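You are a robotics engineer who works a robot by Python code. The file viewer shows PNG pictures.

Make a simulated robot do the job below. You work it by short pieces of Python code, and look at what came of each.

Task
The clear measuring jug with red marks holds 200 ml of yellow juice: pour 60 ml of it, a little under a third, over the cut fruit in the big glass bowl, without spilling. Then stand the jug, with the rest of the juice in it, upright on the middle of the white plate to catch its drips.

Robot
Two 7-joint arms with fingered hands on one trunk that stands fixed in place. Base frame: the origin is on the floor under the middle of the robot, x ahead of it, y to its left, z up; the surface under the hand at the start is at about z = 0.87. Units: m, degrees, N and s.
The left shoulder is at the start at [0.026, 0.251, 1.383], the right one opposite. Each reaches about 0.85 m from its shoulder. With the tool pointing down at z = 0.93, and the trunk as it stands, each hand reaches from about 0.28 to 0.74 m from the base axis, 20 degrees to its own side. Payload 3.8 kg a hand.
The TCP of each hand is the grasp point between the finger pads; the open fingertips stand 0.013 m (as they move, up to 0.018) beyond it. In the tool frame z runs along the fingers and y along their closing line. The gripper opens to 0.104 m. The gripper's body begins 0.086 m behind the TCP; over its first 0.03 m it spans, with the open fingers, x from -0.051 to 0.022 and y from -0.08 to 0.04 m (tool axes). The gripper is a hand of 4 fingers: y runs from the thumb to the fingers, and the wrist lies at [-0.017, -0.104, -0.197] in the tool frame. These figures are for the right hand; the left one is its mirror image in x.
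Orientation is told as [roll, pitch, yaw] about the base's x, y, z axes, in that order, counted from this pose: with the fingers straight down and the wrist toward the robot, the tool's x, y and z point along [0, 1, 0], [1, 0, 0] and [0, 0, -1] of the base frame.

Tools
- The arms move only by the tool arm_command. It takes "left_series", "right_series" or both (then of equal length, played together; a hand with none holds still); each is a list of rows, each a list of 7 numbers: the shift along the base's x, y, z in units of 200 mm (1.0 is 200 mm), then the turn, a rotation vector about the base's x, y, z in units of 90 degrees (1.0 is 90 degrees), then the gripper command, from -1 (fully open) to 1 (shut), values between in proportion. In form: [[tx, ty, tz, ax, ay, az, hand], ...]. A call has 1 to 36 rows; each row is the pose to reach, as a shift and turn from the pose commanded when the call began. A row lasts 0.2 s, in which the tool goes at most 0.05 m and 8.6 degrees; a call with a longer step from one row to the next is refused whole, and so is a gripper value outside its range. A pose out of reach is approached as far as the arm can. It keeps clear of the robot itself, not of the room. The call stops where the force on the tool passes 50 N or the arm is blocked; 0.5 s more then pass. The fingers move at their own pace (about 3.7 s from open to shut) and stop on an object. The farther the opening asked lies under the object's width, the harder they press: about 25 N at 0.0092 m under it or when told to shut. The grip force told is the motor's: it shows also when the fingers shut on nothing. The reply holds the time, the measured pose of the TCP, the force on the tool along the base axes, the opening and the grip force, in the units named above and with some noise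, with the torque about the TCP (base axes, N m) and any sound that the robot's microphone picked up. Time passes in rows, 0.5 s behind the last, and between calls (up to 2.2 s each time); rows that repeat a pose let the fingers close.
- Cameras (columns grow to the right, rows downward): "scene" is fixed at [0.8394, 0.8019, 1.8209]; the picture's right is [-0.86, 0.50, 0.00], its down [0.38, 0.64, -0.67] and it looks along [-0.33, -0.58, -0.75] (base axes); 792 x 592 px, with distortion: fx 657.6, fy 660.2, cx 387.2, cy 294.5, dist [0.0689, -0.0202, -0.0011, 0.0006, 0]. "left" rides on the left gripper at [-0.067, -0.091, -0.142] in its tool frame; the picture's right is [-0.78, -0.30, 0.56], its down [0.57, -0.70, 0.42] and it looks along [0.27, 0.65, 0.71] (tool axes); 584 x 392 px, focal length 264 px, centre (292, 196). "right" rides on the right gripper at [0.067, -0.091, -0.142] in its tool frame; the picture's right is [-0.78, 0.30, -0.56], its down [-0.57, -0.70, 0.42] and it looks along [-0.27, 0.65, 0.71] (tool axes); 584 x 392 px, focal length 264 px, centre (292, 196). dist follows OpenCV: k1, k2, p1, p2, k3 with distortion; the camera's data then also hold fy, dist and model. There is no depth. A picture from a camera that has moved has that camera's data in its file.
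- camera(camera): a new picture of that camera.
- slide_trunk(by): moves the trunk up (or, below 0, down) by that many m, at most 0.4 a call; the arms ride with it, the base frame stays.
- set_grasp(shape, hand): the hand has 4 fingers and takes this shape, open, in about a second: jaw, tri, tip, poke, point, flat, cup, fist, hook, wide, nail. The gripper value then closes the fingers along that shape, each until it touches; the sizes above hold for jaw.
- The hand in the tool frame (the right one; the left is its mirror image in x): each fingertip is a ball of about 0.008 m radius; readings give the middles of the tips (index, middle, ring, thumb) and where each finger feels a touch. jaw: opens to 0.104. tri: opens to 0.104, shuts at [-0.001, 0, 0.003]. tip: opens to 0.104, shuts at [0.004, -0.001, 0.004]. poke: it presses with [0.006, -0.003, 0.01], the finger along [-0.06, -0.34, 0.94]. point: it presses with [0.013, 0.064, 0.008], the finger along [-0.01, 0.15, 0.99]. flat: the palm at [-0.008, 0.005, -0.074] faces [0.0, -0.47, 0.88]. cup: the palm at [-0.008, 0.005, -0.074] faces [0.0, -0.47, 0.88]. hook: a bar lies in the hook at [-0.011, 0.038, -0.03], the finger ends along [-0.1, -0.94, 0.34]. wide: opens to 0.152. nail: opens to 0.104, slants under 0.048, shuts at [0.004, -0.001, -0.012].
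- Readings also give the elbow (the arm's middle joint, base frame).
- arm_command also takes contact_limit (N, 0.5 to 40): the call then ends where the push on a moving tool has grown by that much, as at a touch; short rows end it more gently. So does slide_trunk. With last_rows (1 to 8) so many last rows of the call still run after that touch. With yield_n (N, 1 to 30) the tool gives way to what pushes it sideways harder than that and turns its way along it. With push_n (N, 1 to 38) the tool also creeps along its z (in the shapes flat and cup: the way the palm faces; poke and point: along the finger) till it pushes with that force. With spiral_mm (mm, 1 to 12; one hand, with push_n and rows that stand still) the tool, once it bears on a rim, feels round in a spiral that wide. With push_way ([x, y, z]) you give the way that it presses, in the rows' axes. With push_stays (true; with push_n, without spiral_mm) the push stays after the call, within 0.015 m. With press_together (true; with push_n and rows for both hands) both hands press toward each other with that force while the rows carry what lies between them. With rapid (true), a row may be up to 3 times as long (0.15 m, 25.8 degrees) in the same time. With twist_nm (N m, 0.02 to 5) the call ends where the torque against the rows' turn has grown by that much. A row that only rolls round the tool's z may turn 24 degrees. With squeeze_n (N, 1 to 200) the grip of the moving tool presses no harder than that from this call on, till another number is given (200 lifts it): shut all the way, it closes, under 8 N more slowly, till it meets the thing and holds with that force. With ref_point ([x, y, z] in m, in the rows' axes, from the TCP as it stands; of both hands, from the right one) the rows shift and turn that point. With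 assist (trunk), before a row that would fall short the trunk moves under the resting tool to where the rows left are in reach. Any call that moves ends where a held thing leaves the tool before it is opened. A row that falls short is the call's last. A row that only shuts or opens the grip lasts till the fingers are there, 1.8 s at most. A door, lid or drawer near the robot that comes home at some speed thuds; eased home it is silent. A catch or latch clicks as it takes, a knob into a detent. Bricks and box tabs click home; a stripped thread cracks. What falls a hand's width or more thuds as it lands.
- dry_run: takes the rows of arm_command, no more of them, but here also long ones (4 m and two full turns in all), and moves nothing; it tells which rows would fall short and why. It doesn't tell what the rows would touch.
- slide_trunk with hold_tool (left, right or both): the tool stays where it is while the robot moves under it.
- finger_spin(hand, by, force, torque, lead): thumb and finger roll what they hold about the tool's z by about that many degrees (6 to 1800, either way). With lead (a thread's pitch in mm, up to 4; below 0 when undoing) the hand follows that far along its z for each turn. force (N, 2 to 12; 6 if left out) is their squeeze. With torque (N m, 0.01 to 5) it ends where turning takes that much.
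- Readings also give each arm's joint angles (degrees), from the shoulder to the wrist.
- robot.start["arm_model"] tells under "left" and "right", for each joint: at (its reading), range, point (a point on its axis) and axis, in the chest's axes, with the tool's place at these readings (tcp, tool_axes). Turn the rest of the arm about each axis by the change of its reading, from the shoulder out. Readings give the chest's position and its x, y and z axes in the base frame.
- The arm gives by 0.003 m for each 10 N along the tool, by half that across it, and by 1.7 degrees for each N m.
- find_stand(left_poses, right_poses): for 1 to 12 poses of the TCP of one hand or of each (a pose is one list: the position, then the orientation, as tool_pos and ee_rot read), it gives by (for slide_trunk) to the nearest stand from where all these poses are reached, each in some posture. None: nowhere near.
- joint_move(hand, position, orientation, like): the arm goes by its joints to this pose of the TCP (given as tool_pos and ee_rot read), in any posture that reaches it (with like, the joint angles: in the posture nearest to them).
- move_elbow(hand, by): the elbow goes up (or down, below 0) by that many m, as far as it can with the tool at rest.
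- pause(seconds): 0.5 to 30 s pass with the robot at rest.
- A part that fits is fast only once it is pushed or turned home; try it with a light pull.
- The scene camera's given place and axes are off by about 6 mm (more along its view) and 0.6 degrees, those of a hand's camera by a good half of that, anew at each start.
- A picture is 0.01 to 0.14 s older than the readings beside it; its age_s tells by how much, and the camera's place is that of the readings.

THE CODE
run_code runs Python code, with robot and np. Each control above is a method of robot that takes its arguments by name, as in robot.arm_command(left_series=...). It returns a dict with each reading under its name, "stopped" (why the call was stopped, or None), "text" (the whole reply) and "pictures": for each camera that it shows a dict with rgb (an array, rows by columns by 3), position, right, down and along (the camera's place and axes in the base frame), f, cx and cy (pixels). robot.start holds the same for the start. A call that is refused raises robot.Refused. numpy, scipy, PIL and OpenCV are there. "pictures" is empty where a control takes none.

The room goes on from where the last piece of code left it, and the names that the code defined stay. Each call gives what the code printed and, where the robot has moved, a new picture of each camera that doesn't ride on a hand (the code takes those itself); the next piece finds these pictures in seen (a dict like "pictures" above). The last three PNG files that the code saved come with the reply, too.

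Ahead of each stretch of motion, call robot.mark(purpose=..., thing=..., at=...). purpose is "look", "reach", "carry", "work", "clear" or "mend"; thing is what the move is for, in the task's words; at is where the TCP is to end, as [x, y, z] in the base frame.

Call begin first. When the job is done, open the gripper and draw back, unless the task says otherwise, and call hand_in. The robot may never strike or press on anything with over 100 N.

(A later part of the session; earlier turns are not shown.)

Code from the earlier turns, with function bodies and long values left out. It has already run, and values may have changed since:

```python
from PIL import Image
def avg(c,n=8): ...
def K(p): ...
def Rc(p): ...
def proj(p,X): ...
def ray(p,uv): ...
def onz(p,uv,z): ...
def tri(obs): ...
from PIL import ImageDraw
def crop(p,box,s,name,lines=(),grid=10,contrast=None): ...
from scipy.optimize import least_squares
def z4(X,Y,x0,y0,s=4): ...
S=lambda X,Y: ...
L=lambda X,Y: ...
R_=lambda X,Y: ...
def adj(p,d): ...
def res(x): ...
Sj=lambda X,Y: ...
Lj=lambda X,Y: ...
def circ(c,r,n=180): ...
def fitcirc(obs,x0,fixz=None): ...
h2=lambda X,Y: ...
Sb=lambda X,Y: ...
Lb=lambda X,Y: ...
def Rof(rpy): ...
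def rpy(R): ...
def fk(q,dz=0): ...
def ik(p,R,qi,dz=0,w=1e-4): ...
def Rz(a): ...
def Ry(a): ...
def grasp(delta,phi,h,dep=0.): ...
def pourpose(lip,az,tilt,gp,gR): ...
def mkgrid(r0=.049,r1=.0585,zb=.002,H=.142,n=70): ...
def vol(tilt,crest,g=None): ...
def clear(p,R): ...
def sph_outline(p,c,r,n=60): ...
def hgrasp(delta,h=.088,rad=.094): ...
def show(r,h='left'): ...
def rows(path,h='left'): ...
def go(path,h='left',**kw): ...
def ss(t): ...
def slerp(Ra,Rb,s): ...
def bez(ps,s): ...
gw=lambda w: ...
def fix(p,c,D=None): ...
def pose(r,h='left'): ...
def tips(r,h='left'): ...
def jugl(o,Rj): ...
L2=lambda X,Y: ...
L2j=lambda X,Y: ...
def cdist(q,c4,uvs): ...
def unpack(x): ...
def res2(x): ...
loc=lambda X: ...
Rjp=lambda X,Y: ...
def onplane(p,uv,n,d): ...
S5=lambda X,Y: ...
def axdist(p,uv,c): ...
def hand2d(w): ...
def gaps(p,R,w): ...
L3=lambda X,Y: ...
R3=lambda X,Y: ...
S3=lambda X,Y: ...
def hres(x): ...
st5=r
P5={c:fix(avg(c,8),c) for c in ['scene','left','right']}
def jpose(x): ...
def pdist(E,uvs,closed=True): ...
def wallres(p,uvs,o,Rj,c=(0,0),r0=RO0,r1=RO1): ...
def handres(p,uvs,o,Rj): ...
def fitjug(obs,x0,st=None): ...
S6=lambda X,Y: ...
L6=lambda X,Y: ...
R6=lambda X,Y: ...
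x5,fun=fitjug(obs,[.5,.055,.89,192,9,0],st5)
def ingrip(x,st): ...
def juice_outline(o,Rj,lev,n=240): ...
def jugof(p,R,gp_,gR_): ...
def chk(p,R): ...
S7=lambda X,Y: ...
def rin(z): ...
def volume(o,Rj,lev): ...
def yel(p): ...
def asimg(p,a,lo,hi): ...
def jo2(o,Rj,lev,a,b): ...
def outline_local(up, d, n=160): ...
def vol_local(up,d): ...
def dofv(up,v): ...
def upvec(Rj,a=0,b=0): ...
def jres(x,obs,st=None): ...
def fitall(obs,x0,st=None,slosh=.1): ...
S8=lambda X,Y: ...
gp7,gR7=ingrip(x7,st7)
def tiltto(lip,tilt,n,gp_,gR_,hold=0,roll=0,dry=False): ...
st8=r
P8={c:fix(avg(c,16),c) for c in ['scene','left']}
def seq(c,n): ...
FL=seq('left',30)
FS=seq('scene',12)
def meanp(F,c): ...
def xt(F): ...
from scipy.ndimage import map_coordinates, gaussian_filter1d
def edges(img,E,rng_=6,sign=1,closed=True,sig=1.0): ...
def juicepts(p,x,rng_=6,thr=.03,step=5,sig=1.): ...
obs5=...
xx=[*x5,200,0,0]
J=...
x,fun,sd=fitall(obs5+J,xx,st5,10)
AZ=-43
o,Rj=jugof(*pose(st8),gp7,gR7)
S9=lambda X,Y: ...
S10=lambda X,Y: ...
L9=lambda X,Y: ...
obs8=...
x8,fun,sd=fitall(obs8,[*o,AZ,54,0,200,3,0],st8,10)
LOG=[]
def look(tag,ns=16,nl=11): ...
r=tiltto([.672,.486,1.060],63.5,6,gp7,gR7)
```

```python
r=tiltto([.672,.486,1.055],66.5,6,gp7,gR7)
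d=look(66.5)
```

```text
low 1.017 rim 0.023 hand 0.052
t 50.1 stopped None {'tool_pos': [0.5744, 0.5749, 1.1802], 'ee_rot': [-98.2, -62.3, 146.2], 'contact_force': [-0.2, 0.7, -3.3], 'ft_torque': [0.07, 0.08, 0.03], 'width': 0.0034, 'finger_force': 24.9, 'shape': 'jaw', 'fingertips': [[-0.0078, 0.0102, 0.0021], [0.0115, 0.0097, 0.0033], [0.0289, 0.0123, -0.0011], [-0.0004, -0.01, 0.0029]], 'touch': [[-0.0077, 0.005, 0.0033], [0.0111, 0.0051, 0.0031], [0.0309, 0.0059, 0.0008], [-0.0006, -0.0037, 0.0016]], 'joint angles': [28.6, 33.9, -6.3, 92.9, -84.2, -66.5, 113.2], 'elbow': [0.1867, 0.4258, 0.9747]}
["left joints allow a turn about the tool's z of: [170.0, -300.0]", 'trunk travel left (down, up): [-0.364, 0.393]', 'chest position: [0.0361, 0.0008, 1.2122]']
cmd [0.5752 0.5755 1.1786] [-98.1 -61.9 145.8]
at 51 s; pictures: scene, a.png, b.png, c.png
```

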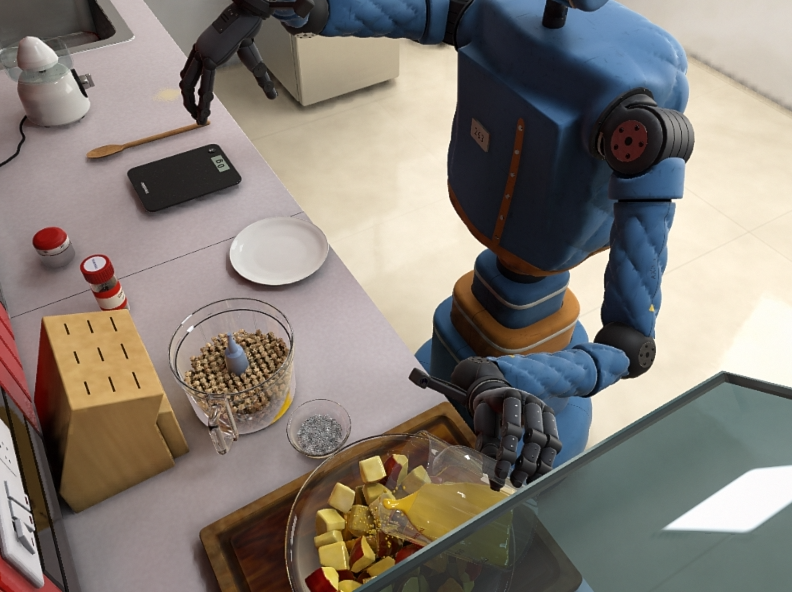

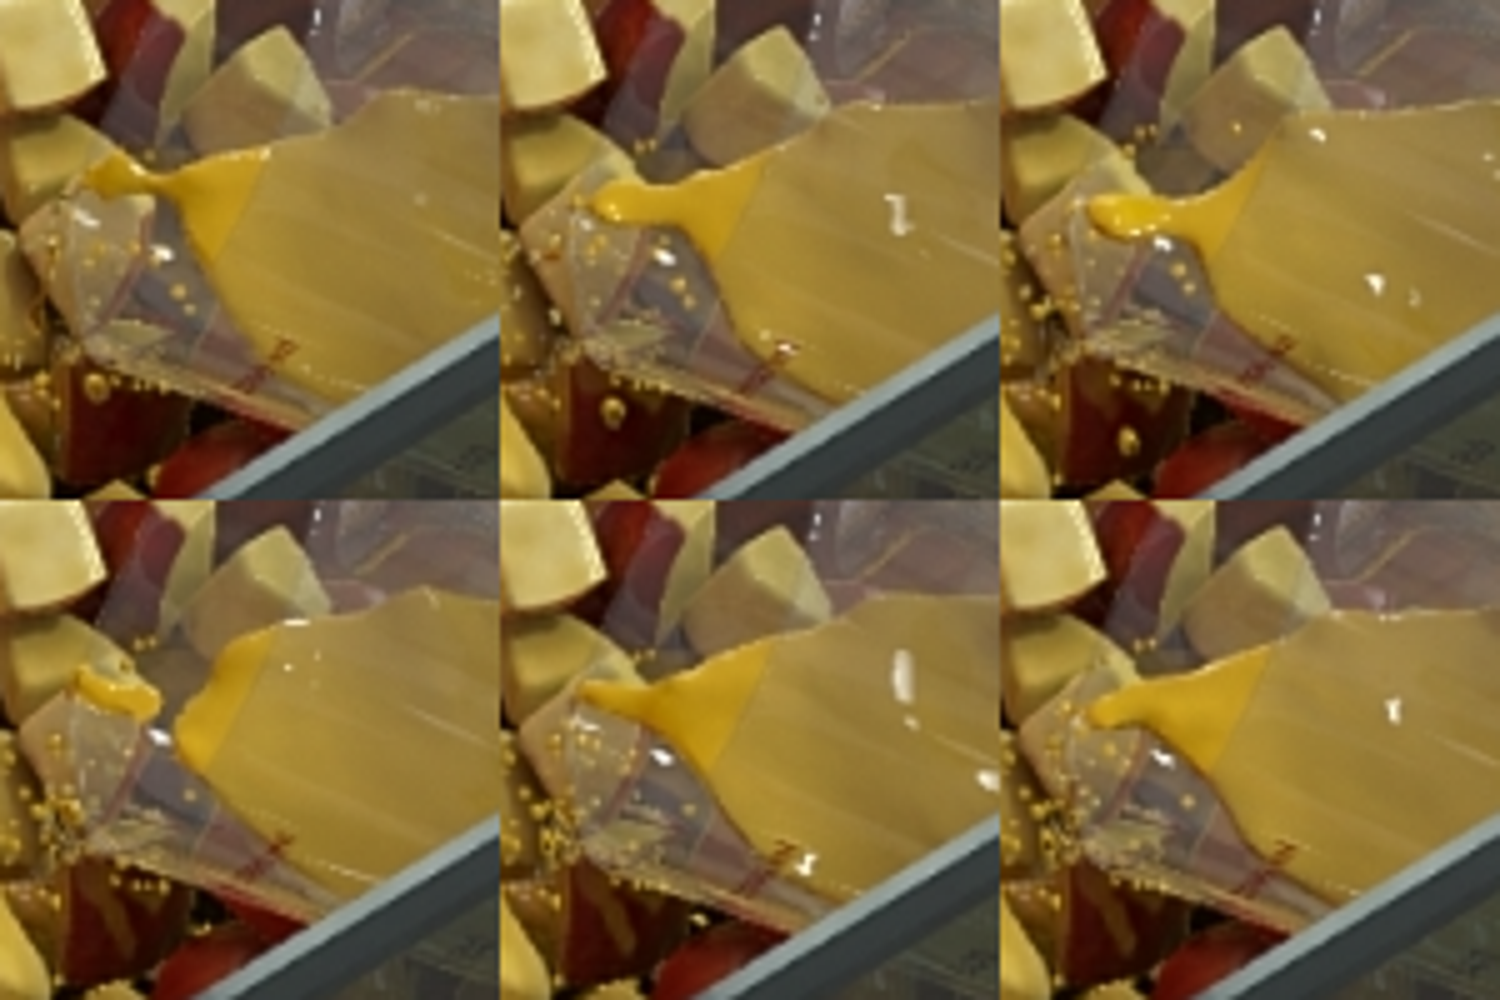

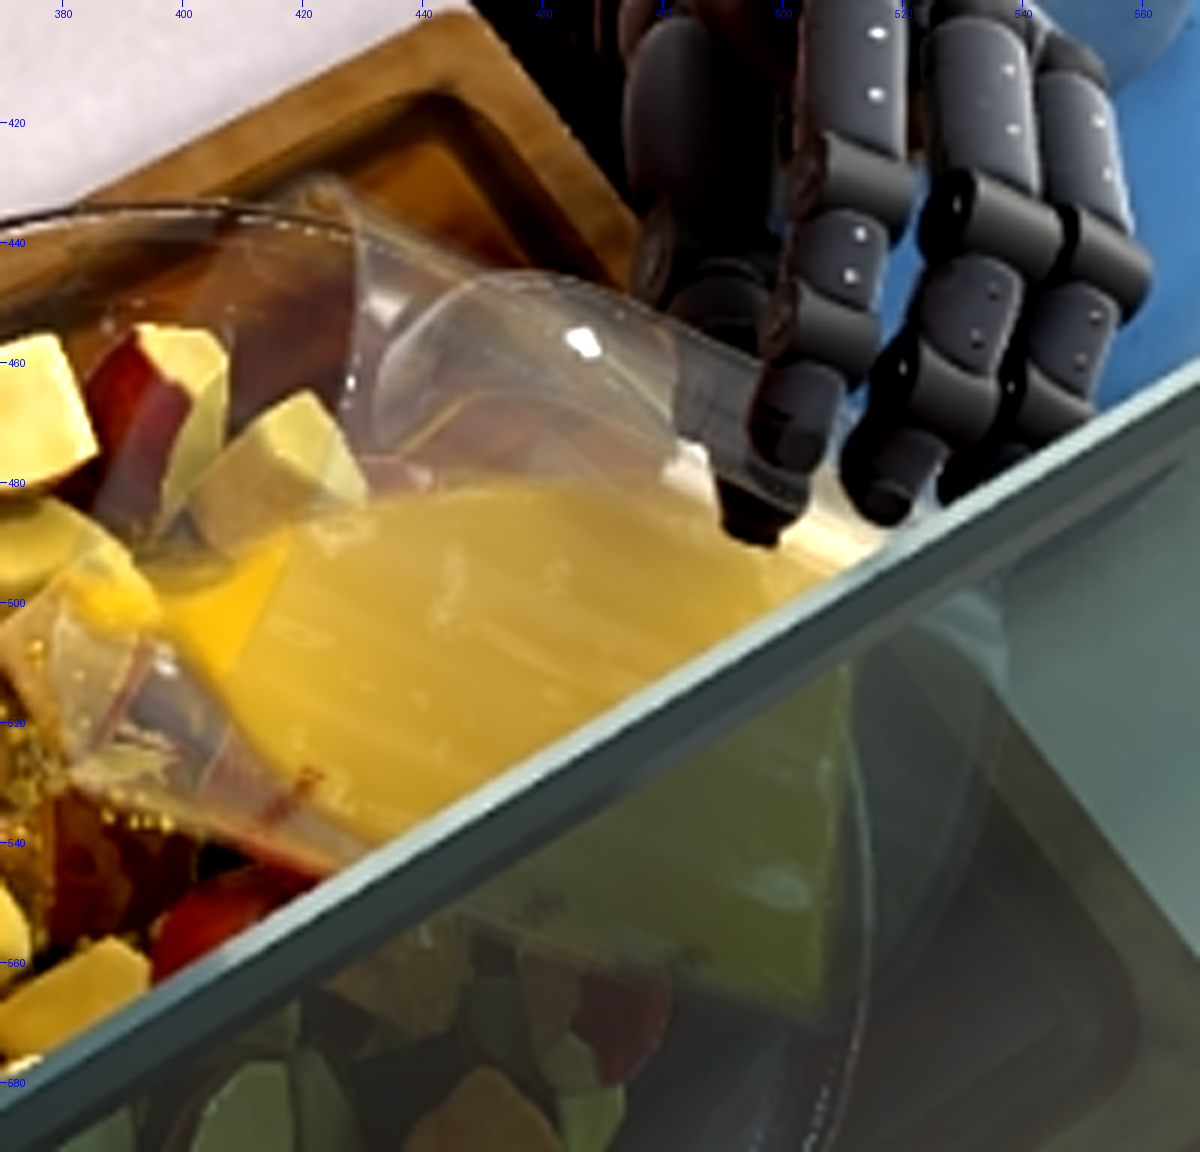

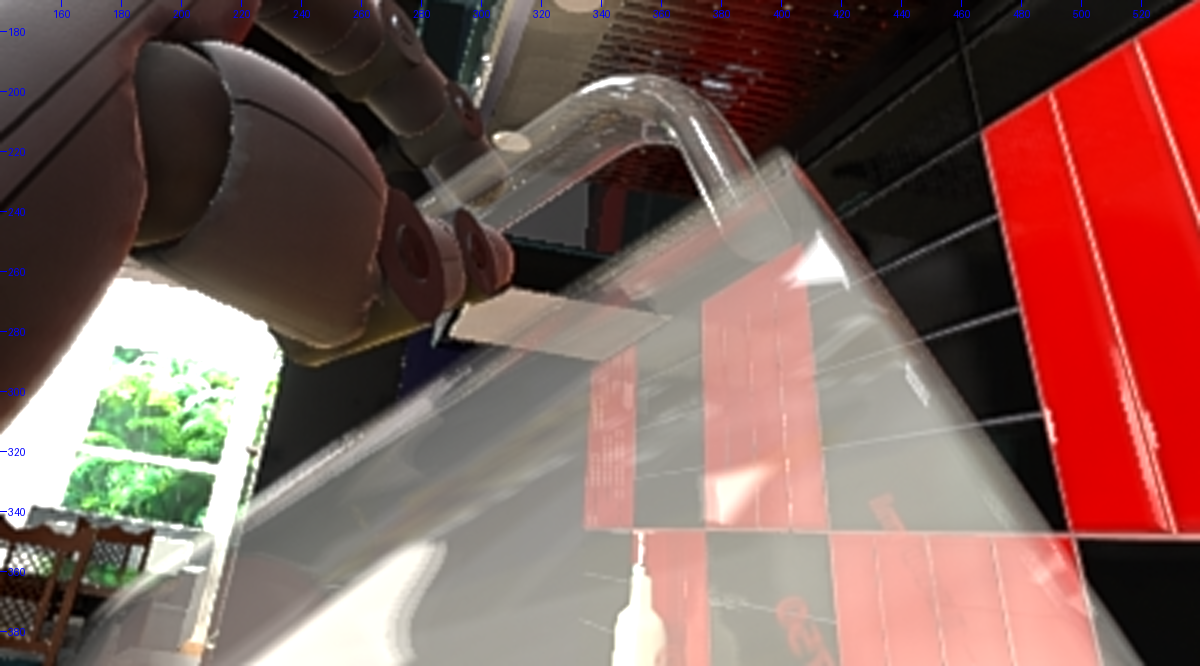

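```python
gp8,gR8=ingrip(x8,st8)
LOG.insert(0,dict(tag=55.5,st=st8,S=P8['scene'],L=P8['left'],FL=FL)) if LOG[0]['tag']!=55.5 else None
def lineL(p,a,b,rng_=9,sig=2.5):
    E=np.linspace(a,b,40); e,sg=edges(p['rgbf'][...,1:].mean(2),E,rng_,closed=False,sig=sig)
    T=(np.array(b)-a)/np.linalg.norm(np.array(b)-a); N=np.array([T[1],-T[0]])
    u=(e-a)@T; v=(e-a)@N; ok=sg>2
    s=least_squares(lambda c:c[0]+c[1]*(u[ok]-u.mean())-v[ok],[0,0],loss='cauchy',f_scale=.5)
    return round(s.x[0],2),round(np.degrees(s.x[1]),2),ok.sum()
def hoodd(E): return (E[:,1]-(372+(723-E[:,0])*(590-372)/(723-355)))
def vest(d,V0=200,dt=0,draw=None):
    o,Rj=jugof(*pose(d['st']),gp8,gR8); p=d['S']
    piv=o+Rj@gp8; Rj=Rj@Ry(dt); o=piv-Rj@gp8; up=Rj[2]
    y=np.array([V0,3.,0]); Y=yel(p)
    def model(y): 
        X=outline_local(up,dofv(up,y[0])); return X,proj(p,o+X@Rj.T)+y[1:]
    for it,rg in enumerate([8,6,6]):
        X,E=model(y); e,sg=edges(Y,E,rg,sig=1.5); hd=hoodd(E); idx=np.arange(len(E))
        chord=(idx>=166)&(idx<len(E)-5)
        ok=((hd<-6)|(hd>22))&(sg>.008)&(X[:,2]<.112)&((X[:,2]>.02)|chord)
        ok&=~((hd>0)&~chord&(X[:,2]>.035))
        s=least_squares(lambda y:pdist(model(y)[1],e[ok]),y,x_scale=[10,1,1],loss='cauchy',f_scale=.8,diff_step=1e-3); y=s.x
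    if draw:
        q=asimg(p,Y,-.05,.6); crop(q,(370,450,550,592),6,draw)
        im=Image.open(draw); dd=ImageDraw.Draw(im)
        for pts_,col in[(model(y)[1],(0,255,0)),(e[ok],(255,0,0))]:
            for u,v in pts_: X_=(u-370+.5)*6;Y_=(v-450+.5)*6; dd.ellipse([X_-1.5,Y_-1.5,X_+1.5,Y_+1.5],fill=col)
        im.save(draw)
    return np.round(y,1),round(np.degrees(np.arccos(up[2])),2),round(np.degrees(np.arcsin(up[1])),1),round(np.median(np.abs(s.fun)),2)
def lines(d): return lineL(d['L'],np.array([230.,329]),[385,228]),lineL(d['L'],np.array([405.,228]),[505,376],7,1.8)
for d in LOG: print(d['tag'],vest(d,draw={63.5:'b.png',66.5:'c.png'}.get(d['tag'])),lines(d))
Image.fromarray(np.vstack([np.hstack([f['rgb'][470:570,345:445] for f in LOG[-1]['FS'][i*4:i*4+4]]) for i in range(4)])).resize((1400,1400),Image.BICUBIC).save('a.png')
```

```text
55.5 (array([187.4,   2.6,   0.6]), np.float64(55.7), np.float64(-0.7), np.float64(0.72)) ((np.float64(-1.64), np.float64(-0.82), np.int64(38)), (np.float64(1.84), np.float64(-0.41), np.int64(40)))
60.5 (array([179.1,   3. ,  -0.7]), np.float64(60.84), np.float64(-0.8), np.float64(0.73)) ((np.float64(-1.35), np.float64(-0.59), np.int64(36)), (np.float64(2.41), np.float64(0.06), np.int64(40)))
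63.5 (array([175.4,   1.8,  -0.3]), np.float64(63.78), np.float64(-0.9), np.float64(0.78)) ((np.float64(-1.74), np.float64(-0.07), np.int64(36)), (np.float64(3.3), np.float64(0.79), np.int64(40)))
66.5 (array([170.3,   1.8,  -0.1]), np.float64(67.11), np.float64(-1.1), np.float64(0.75)) ((np.float64(-1.85), np.float64(0.11), np.int64(36)), (np.float64(3.3), np.float64(0.96), np.int64(39)))
at 51 s; pictures: b.png, c.png, a.png
```

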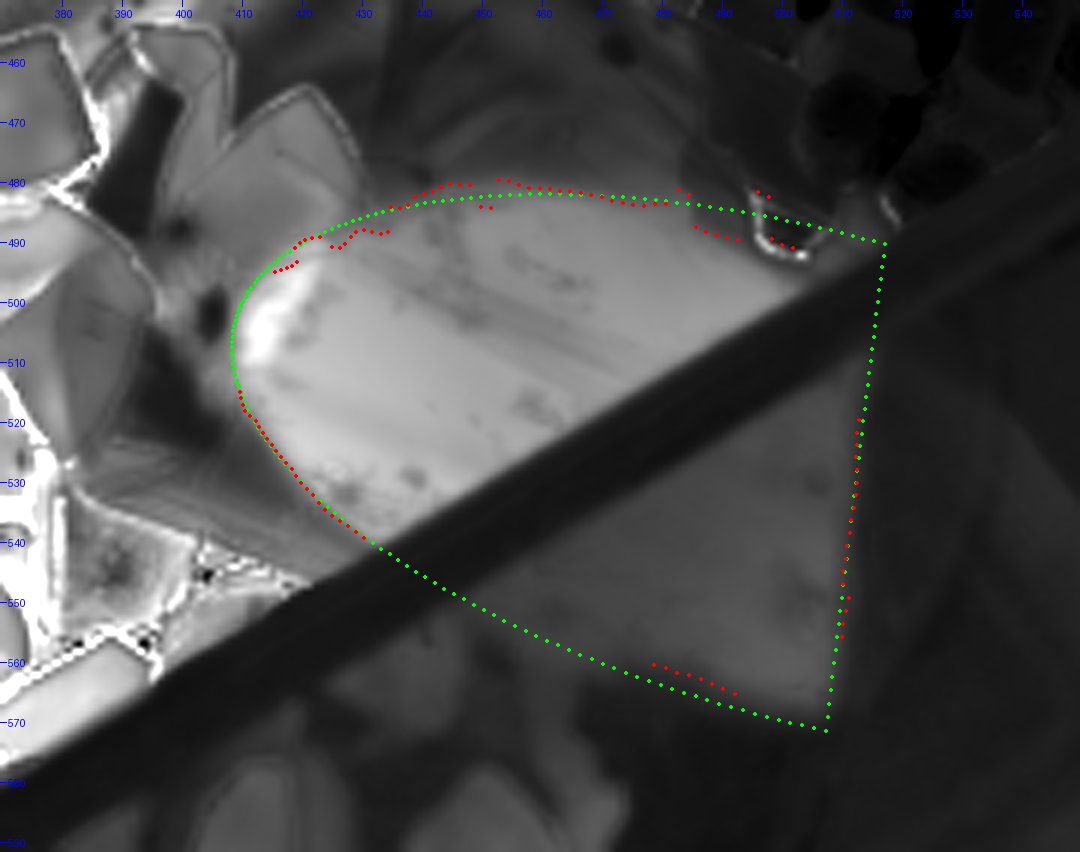

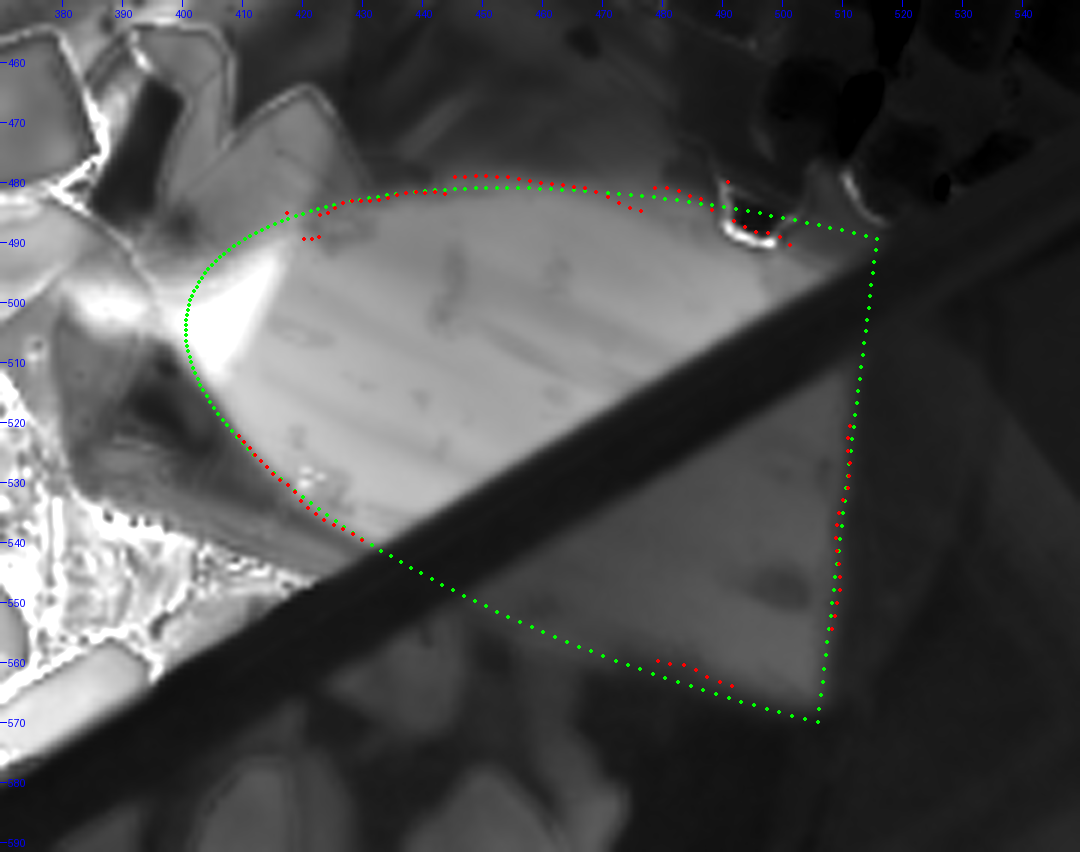

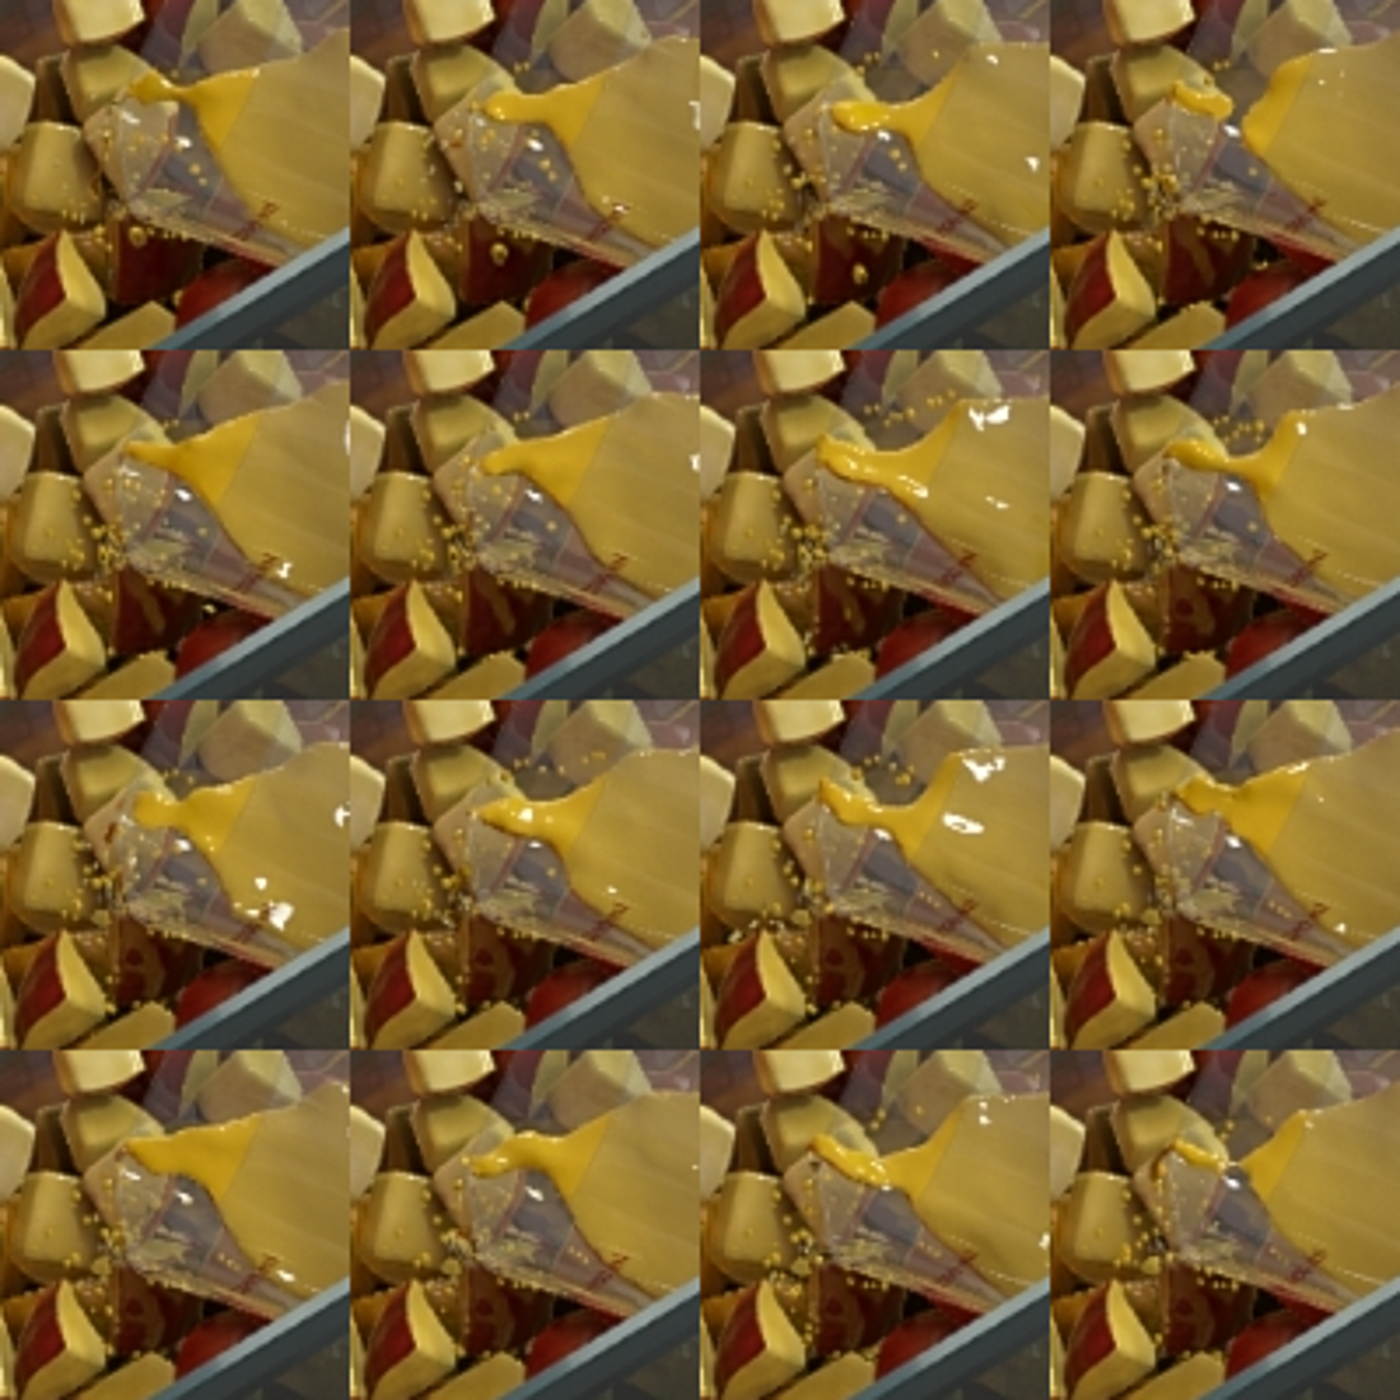

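```python
def give(d):
    (a0,a1,_),(b0,b1,_)=lines(d); return (a1+.82)*.55+(b1+.41)*.4
for off in [-1,-2,-3,-4]:
    print(off,[(vest(d,dt=off-give(d))[0].tolist()) for d in LOG])
print([round(give(d),2) for d in LOG])
```

```text
-1 [[191.8, 3.4, 1.0], [186.9, 4.0, 0.3], [186.3, 3.5, 1.0], [182.2, 3.9, 1.5]]
-2 [[195.8, 4.1, 1.4], [192.3, 4.8, 1.0], [193.4, 4.2, 1.6], [187.9, 4.8, 2.2]]
-3 [[199.4, 4.7, 1.8], [197.3, 5.6, 1.5], [199.5, 5.0, 2.1], [194.2, 5.7, 3.0]]
-4 [[201.9, 5.4, 2.2], [201.5, 6.3, 2.2], [205.0, 5.7, 2.7], [200.2, 6.5, 3.8]]
[np.float64(0.0), np.float64(0.31), np.float64(0.89), np.float64(1.06)]
at 51 s; pictures: none, as the robot has not moved
```

```python
def measure(tag,ns=11,nl=6,V0=180,draw=None):
    FL=seq('left',nl); FS=seq('scene',ns)
    d=dict(tag=tag,st=r,FS=FS,FL=FL,S=meanp(FS,'scene'),L=meanp(FL,'left')); LOG.append(d)
    g=give(d); v=vest(d,V0=V0,dt=-3.2-g,draw=draw); d['V']=v[0][0]; print(tag,'give',round(g,2),v)
    return d
def pics(d):
    Image.fromarray(np.vstack([np.hstack([f['rgb'][460:580,335:455] for f in d['FS'][-6:][i*3:i*3+3]]) for i in range(2)])).resize((1440,960),Image.BICUBIC).save('a.png')
    crop(d['L'],(140,170,540,392),3,'c.png',grid=20,contrast=(0,200))
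r=tiltto([.672,.486,1.052],68.7,5,gp7,gR7)
d=measure(68.7,V0=190)
d=measure(68.7,V0=d['V'],draw='b.png'); pics(d)
```

```text
low 1.020 rim 0.024 hand 0.053
t 52.5 stopped None {'tool_pos': [0.5785, 0.571, 1.1818], 'ee_rot': [-98.7, -64.2, 146.7], 'contact_force': [0.6, -0.2, -3.2], 'ft_torque': [0.07, 0.08, 0.01], 'width': 0.0034, 'finger_force': 24.3, 'shape': 'jaw', 'fingertips': [[-0.0078, 0.0102, 0.0021], [0.0115, 0.0097, 0.0033], [0.0289, 0.0123, -0.0011], [-0.0004, -0.01, 0.0029]], 'touch': [[-0.0073, 0.0047, 0.0034], [0.0105, 0.0051, 0.0031], [0.0303, 0.0057, -0.0002], [-0.0001, -0.0032, 0.0016]], 'joint angles': [28.9, 34.3, -6.8, 92.8, -84.2, -65.7, 111.8], 'elbow': [0.1891, 0.4301, 0.979]}
["left joints allow a turn about the tool's z of: [110.0, -310.0]", 'trunk travel left (down, up): [-0.364, 0.393]', 'chest position: [0.0362, 0.0007, 1.2122]']
cmd [0.5788 0.5722 1.1806] [-98.8 -64.1 146.5]
68.7 give 1.4 (array([185. ,   7.3,   3.9]), np.float64(64.41), np.float64(-1.2), np.float64(0.74))
68.7 give 1.43 (array([176.4,   7.4,   4.2]), np.float64(64.38), np.float64(-1.2), np.float64(0.78))
at 54 s; pictures: scene, b.png, a.png, c.png
```

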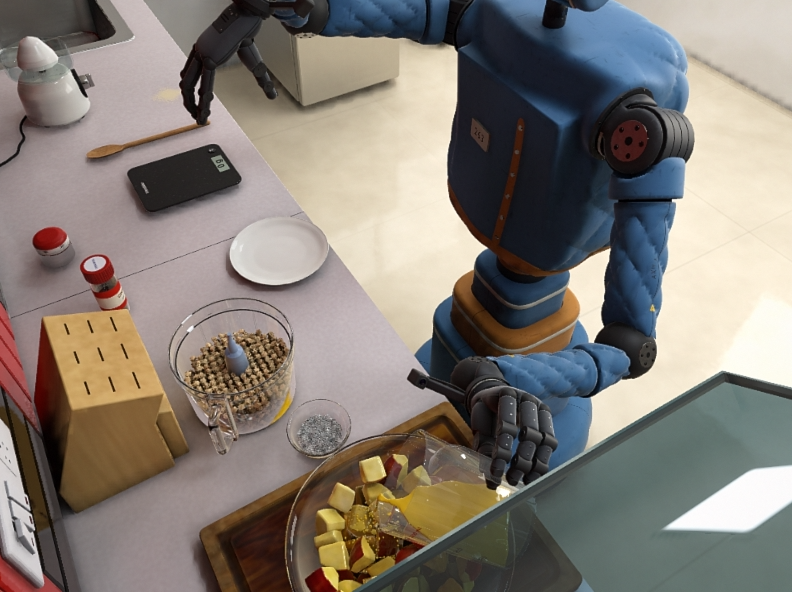

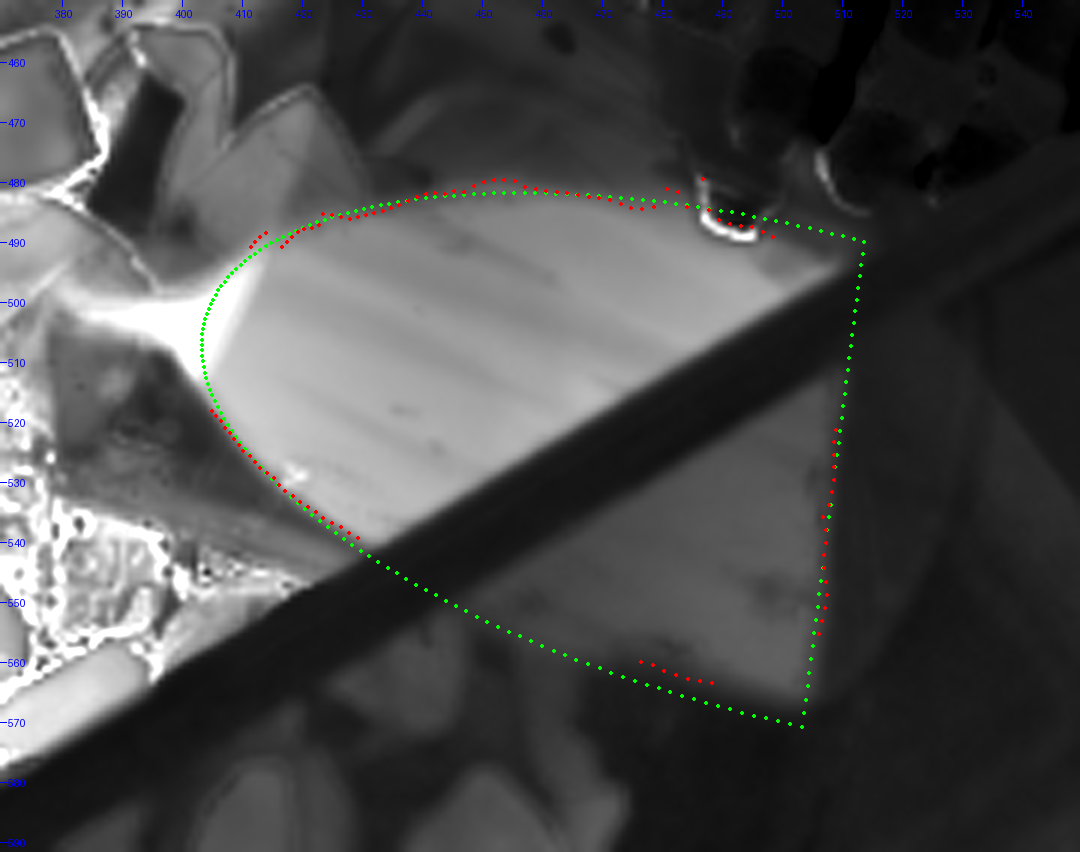

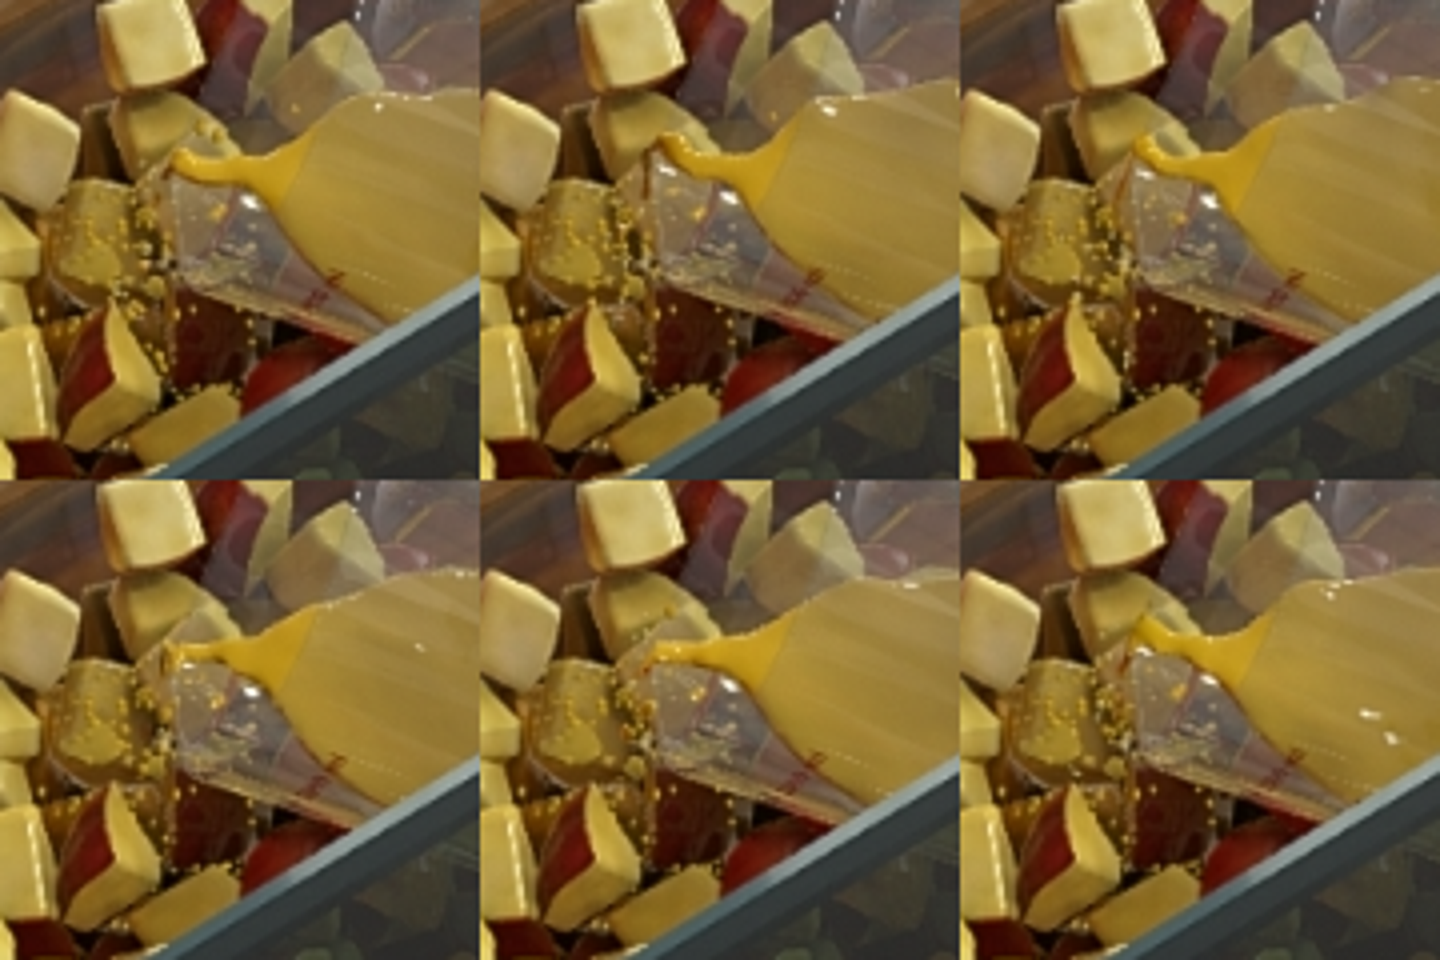

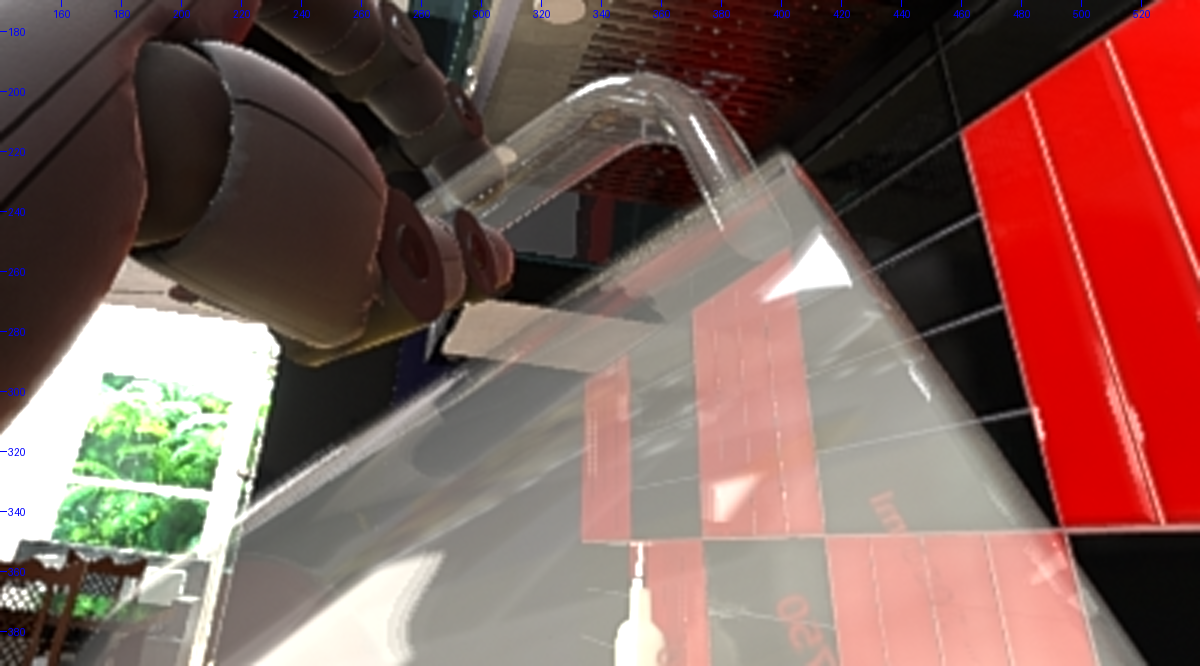

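```python
r=tiltto([.672,.486,1.050],70.2,4,gp7,gR7)
d=measure(70.2,V0=168)
d=measure(70.2,V0=d['V'],draw='b.png'); pics(d)
```

```text
low 1.021 rim 0.024 hand 0.053
t 55.3 stopped None {'tool_pos': [0.5793, 0.5704, 1.1814], 'ee_rot': [-99.3, -65.6, 147.2], 'contact_force': [0.9, 0.2, -3.3], 'ft_torque': [0.07, 0.06, 0.02], 'width': 0.0035, 'finger_force': 24.8, 'shape': 'jaw', 'fingertips': [[-0.0078, 0.0109, 0.0039], [0.0115, 0.0097, 0.0033], [0.0289, 0.0123, -0.0011], [-0.0011, -0.009, 0.0026]], 'touch': [[-0.0078, 0.0056, 0.0036], [0.0113, 0.0048, 0.0028], [0.0306, 0.0054, -0.0003], [-0.0001, -0.0034, 0.002]], 'joint angles': [28.9, 34.5, -7.1, 92.9, -84.4, -65.2, 110.9], 'elbow': [0.1873, 0.4282, 0.9773]}
["left joints allow a turn about the tool's z of: [110.0, -310.0]", 'trunk travel left (down, up): [-0.364, 0.393]', 'chest position: [0.0361, 0.0007, 1.2122]']
cmd [0.5813 0.5699 1.1819] [-99.4 -65.5 147. ]
70.2 give 1.62 (array([165.1,   6. ,   2.7]), np.float64(65.62), np.float64(-1.3), np.float64(0.5))
70.2 give 2.35 (array([164.6,   6.2,   3. ]), np.float64(64.89), np.float64(-1.3), np.float64(0.44))
at 57 s; pictures: scene, b.png, a.png, c.png
```

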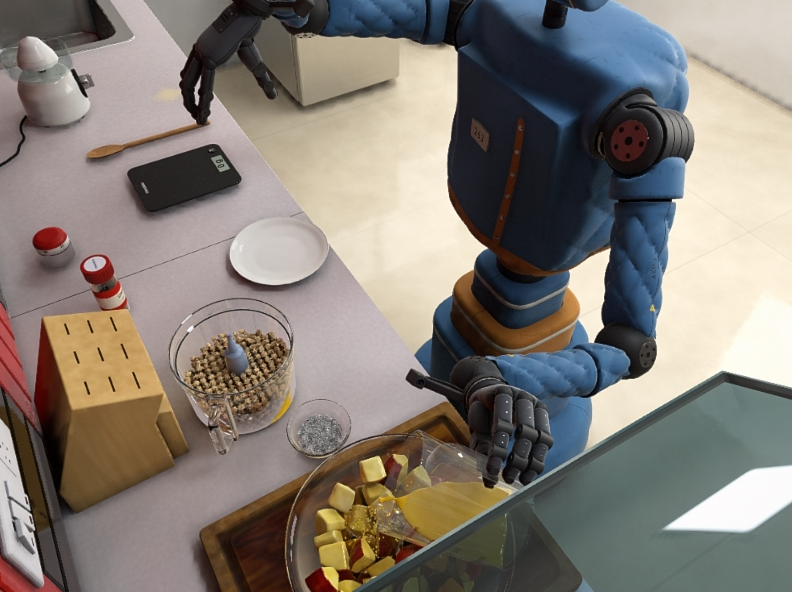

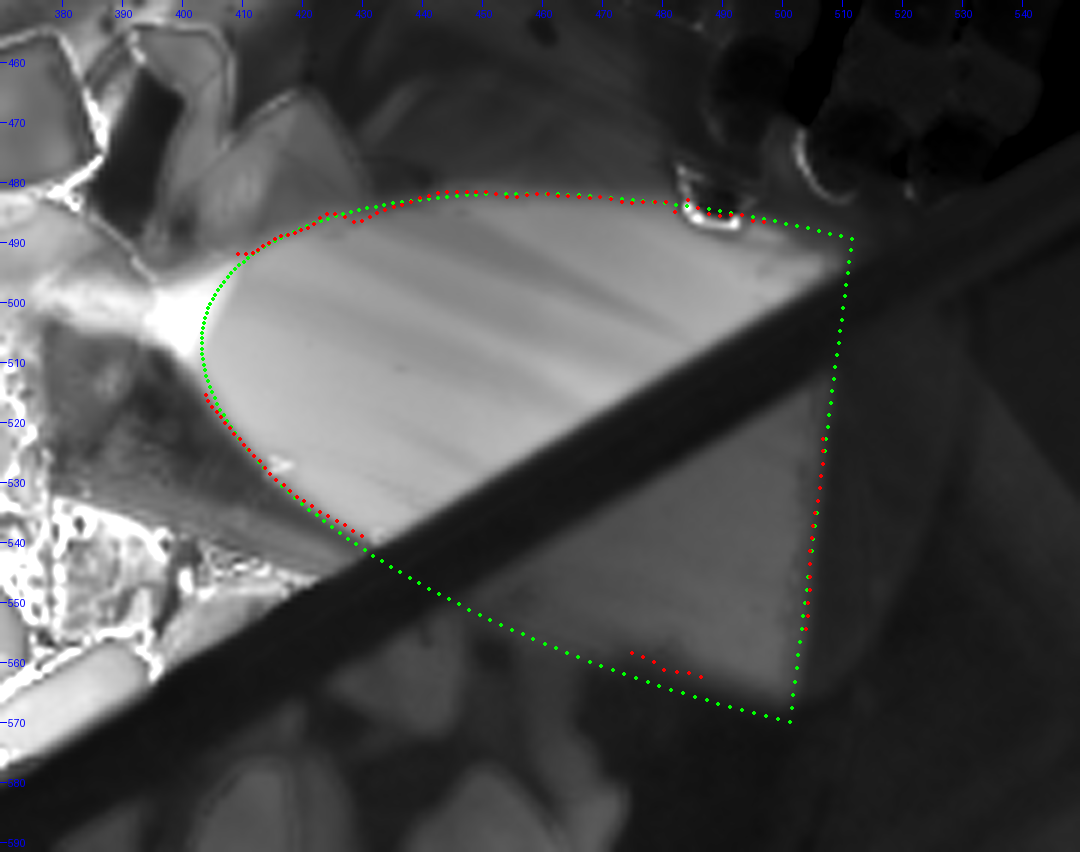

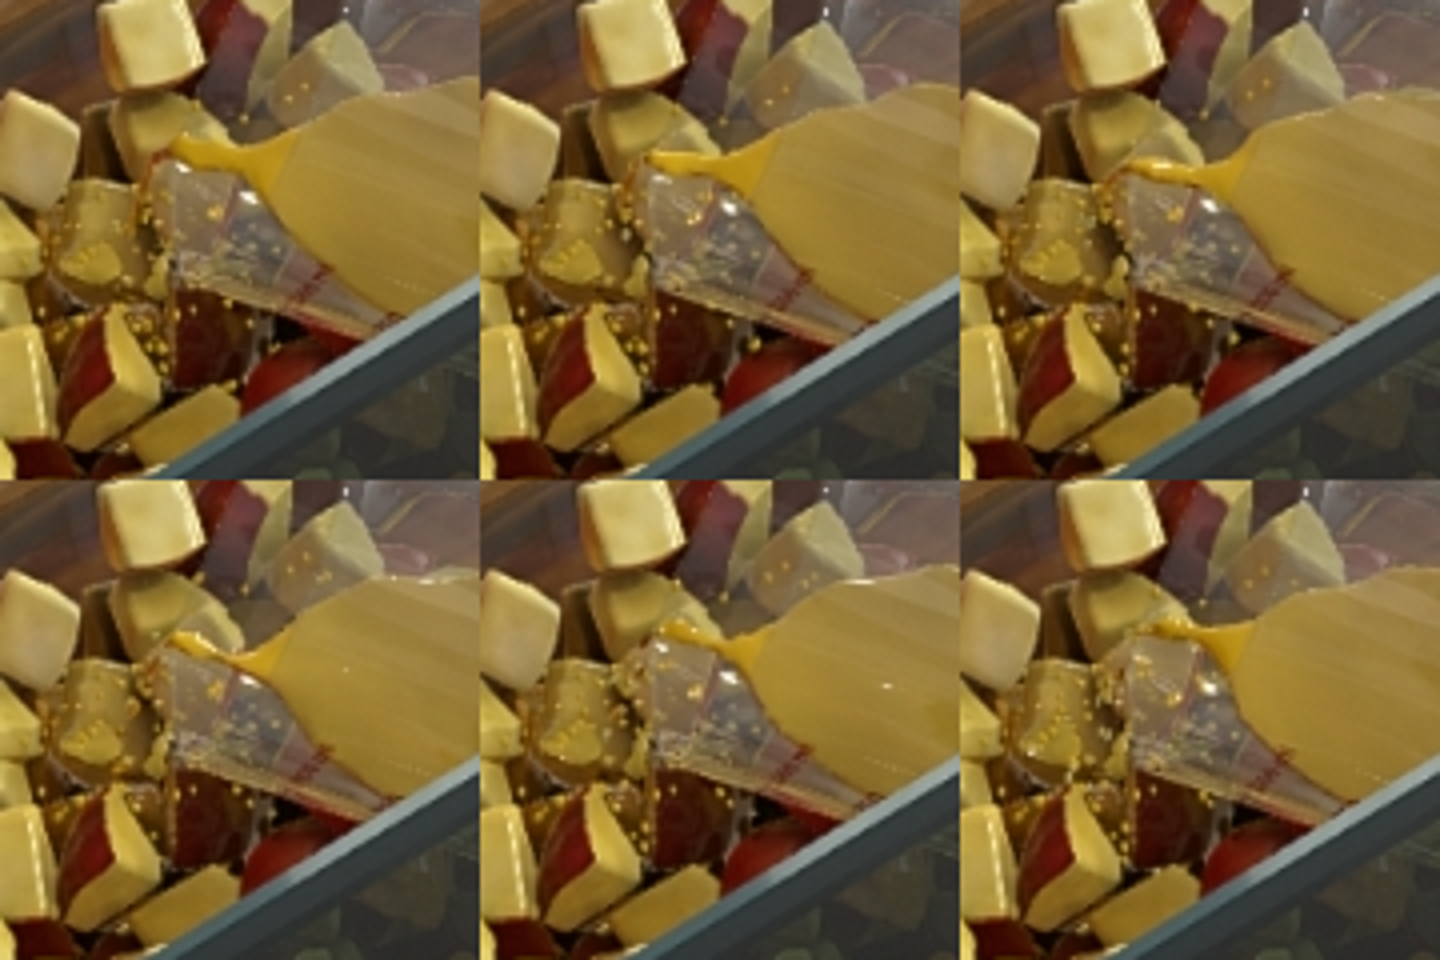

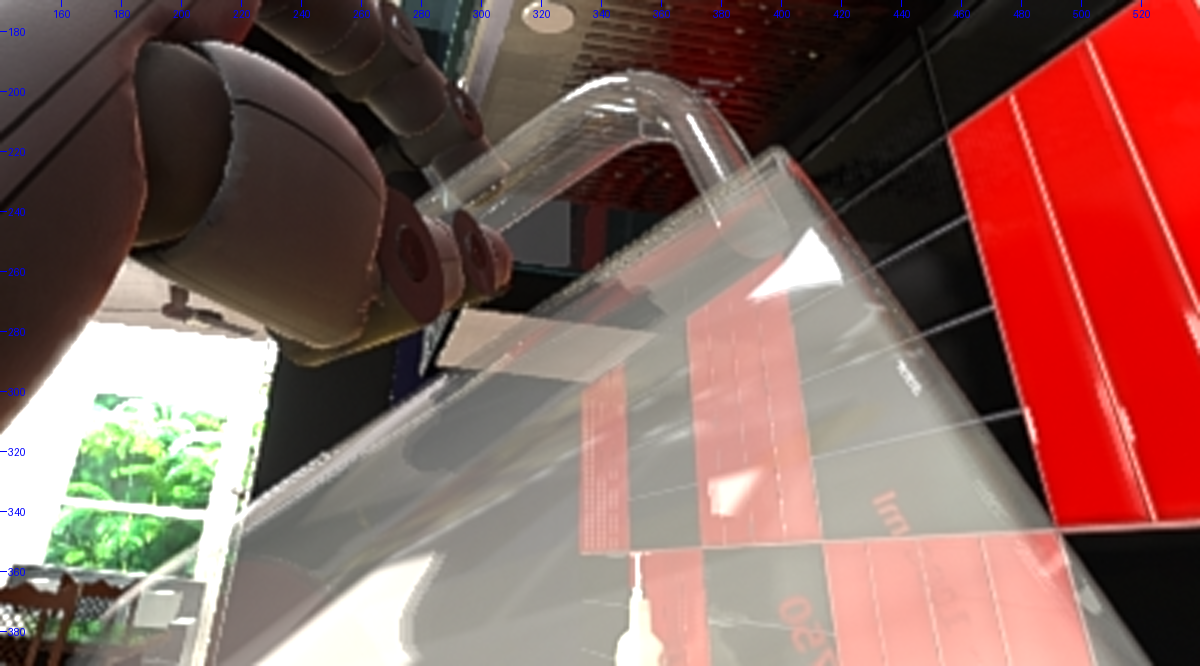

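```python
r=tiltto([.672,.486,1.049],71.6,4,gp7,gR7)
d=measure(71.6,V0=155,nl=8,draw='b.png'); pics(d)
for d_ in LOG: print(d_['tag'],np.array(lines(d_)).tolist())
```

```text
low 1.024 rim 0.025 hand 0.053
t 58.1 stopped None {'tool_pos': [0.5834, 0.5653, 1.1844], 'ee_rot': [-99.9, -66.9, 147.4], 'contact_force': [-0.5, 0.2, -3.4], 'ft_torque': [0.01, 0.05, 0.03], 'width': 0.0035, 'finger_force': 24.5, 'shape': 'jaw', 'fingertips': [[-0.0078, 0.0109, 0.0039], [0.0115, 0.0097, 0.0033], [0.0305, 0.01, 0.0], [0.0007, -0.0088, 0.0038]], 'touch': [[-0.0079, 0.0055, 0.0031], [0.0111, 0.0049, 0.003], [0.0294, 0.006, 0.0001], [0.0013, -0.0031, 0.0017]], 'joint angles': [29.0, 34.8, -7.5, 93.1, -84.3, -64.3, 110.1], 'elbow': [0.1873, 0.431, 0.9787]}
["left joints allow a turn about the tool's z of: [110.0, -310.0]", 'trunk travel left (down, up): [-0.364, 0.393]', 'chest position: [0.0361, 0.0007, 1.2122]']
cmd [0.5836 0.5677 1.1838] [-100.1  -66.9  147.6]
71.6 give 2.47 (array([144.6,   5.6,   3.2]), np.float64(66.1), np.float64(-1.3), np.float64(0.5))
55.5 [[-1.64, -0.82, 38.0], [1.84, -0.41, 40.0]]
60.5 [[-1.35, -0.59, 36.0], [2.41, 0.06, 40.0]]
63.5 [[-1.74, -0.07, 36.0], [3.3, 0.79, 40.0]]
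66.5 [[-1.85, 0.11, 36.0], [3.3, 0.96, 39.0]]
68.7 [[-1.93, 0.56, 37.0], [3.46, 1.2, 40.0]]
68.7 [[-2.64, 0.65, 37.0], [3.62, 1.15, 40.0]]
70.2 [[-2.44, 0.97, 38.0], [3.76, 1.18, 40.0]]
70.2 [[-1.46, 1.38, 38.0], [2.66, 2.44, 40.0]]
71.6 [[-1.16, 1.59, 38.0], [3.26, 2.44, 40.0]]
at 59 s; pictures: scene, b.png, a.png, c.png
```

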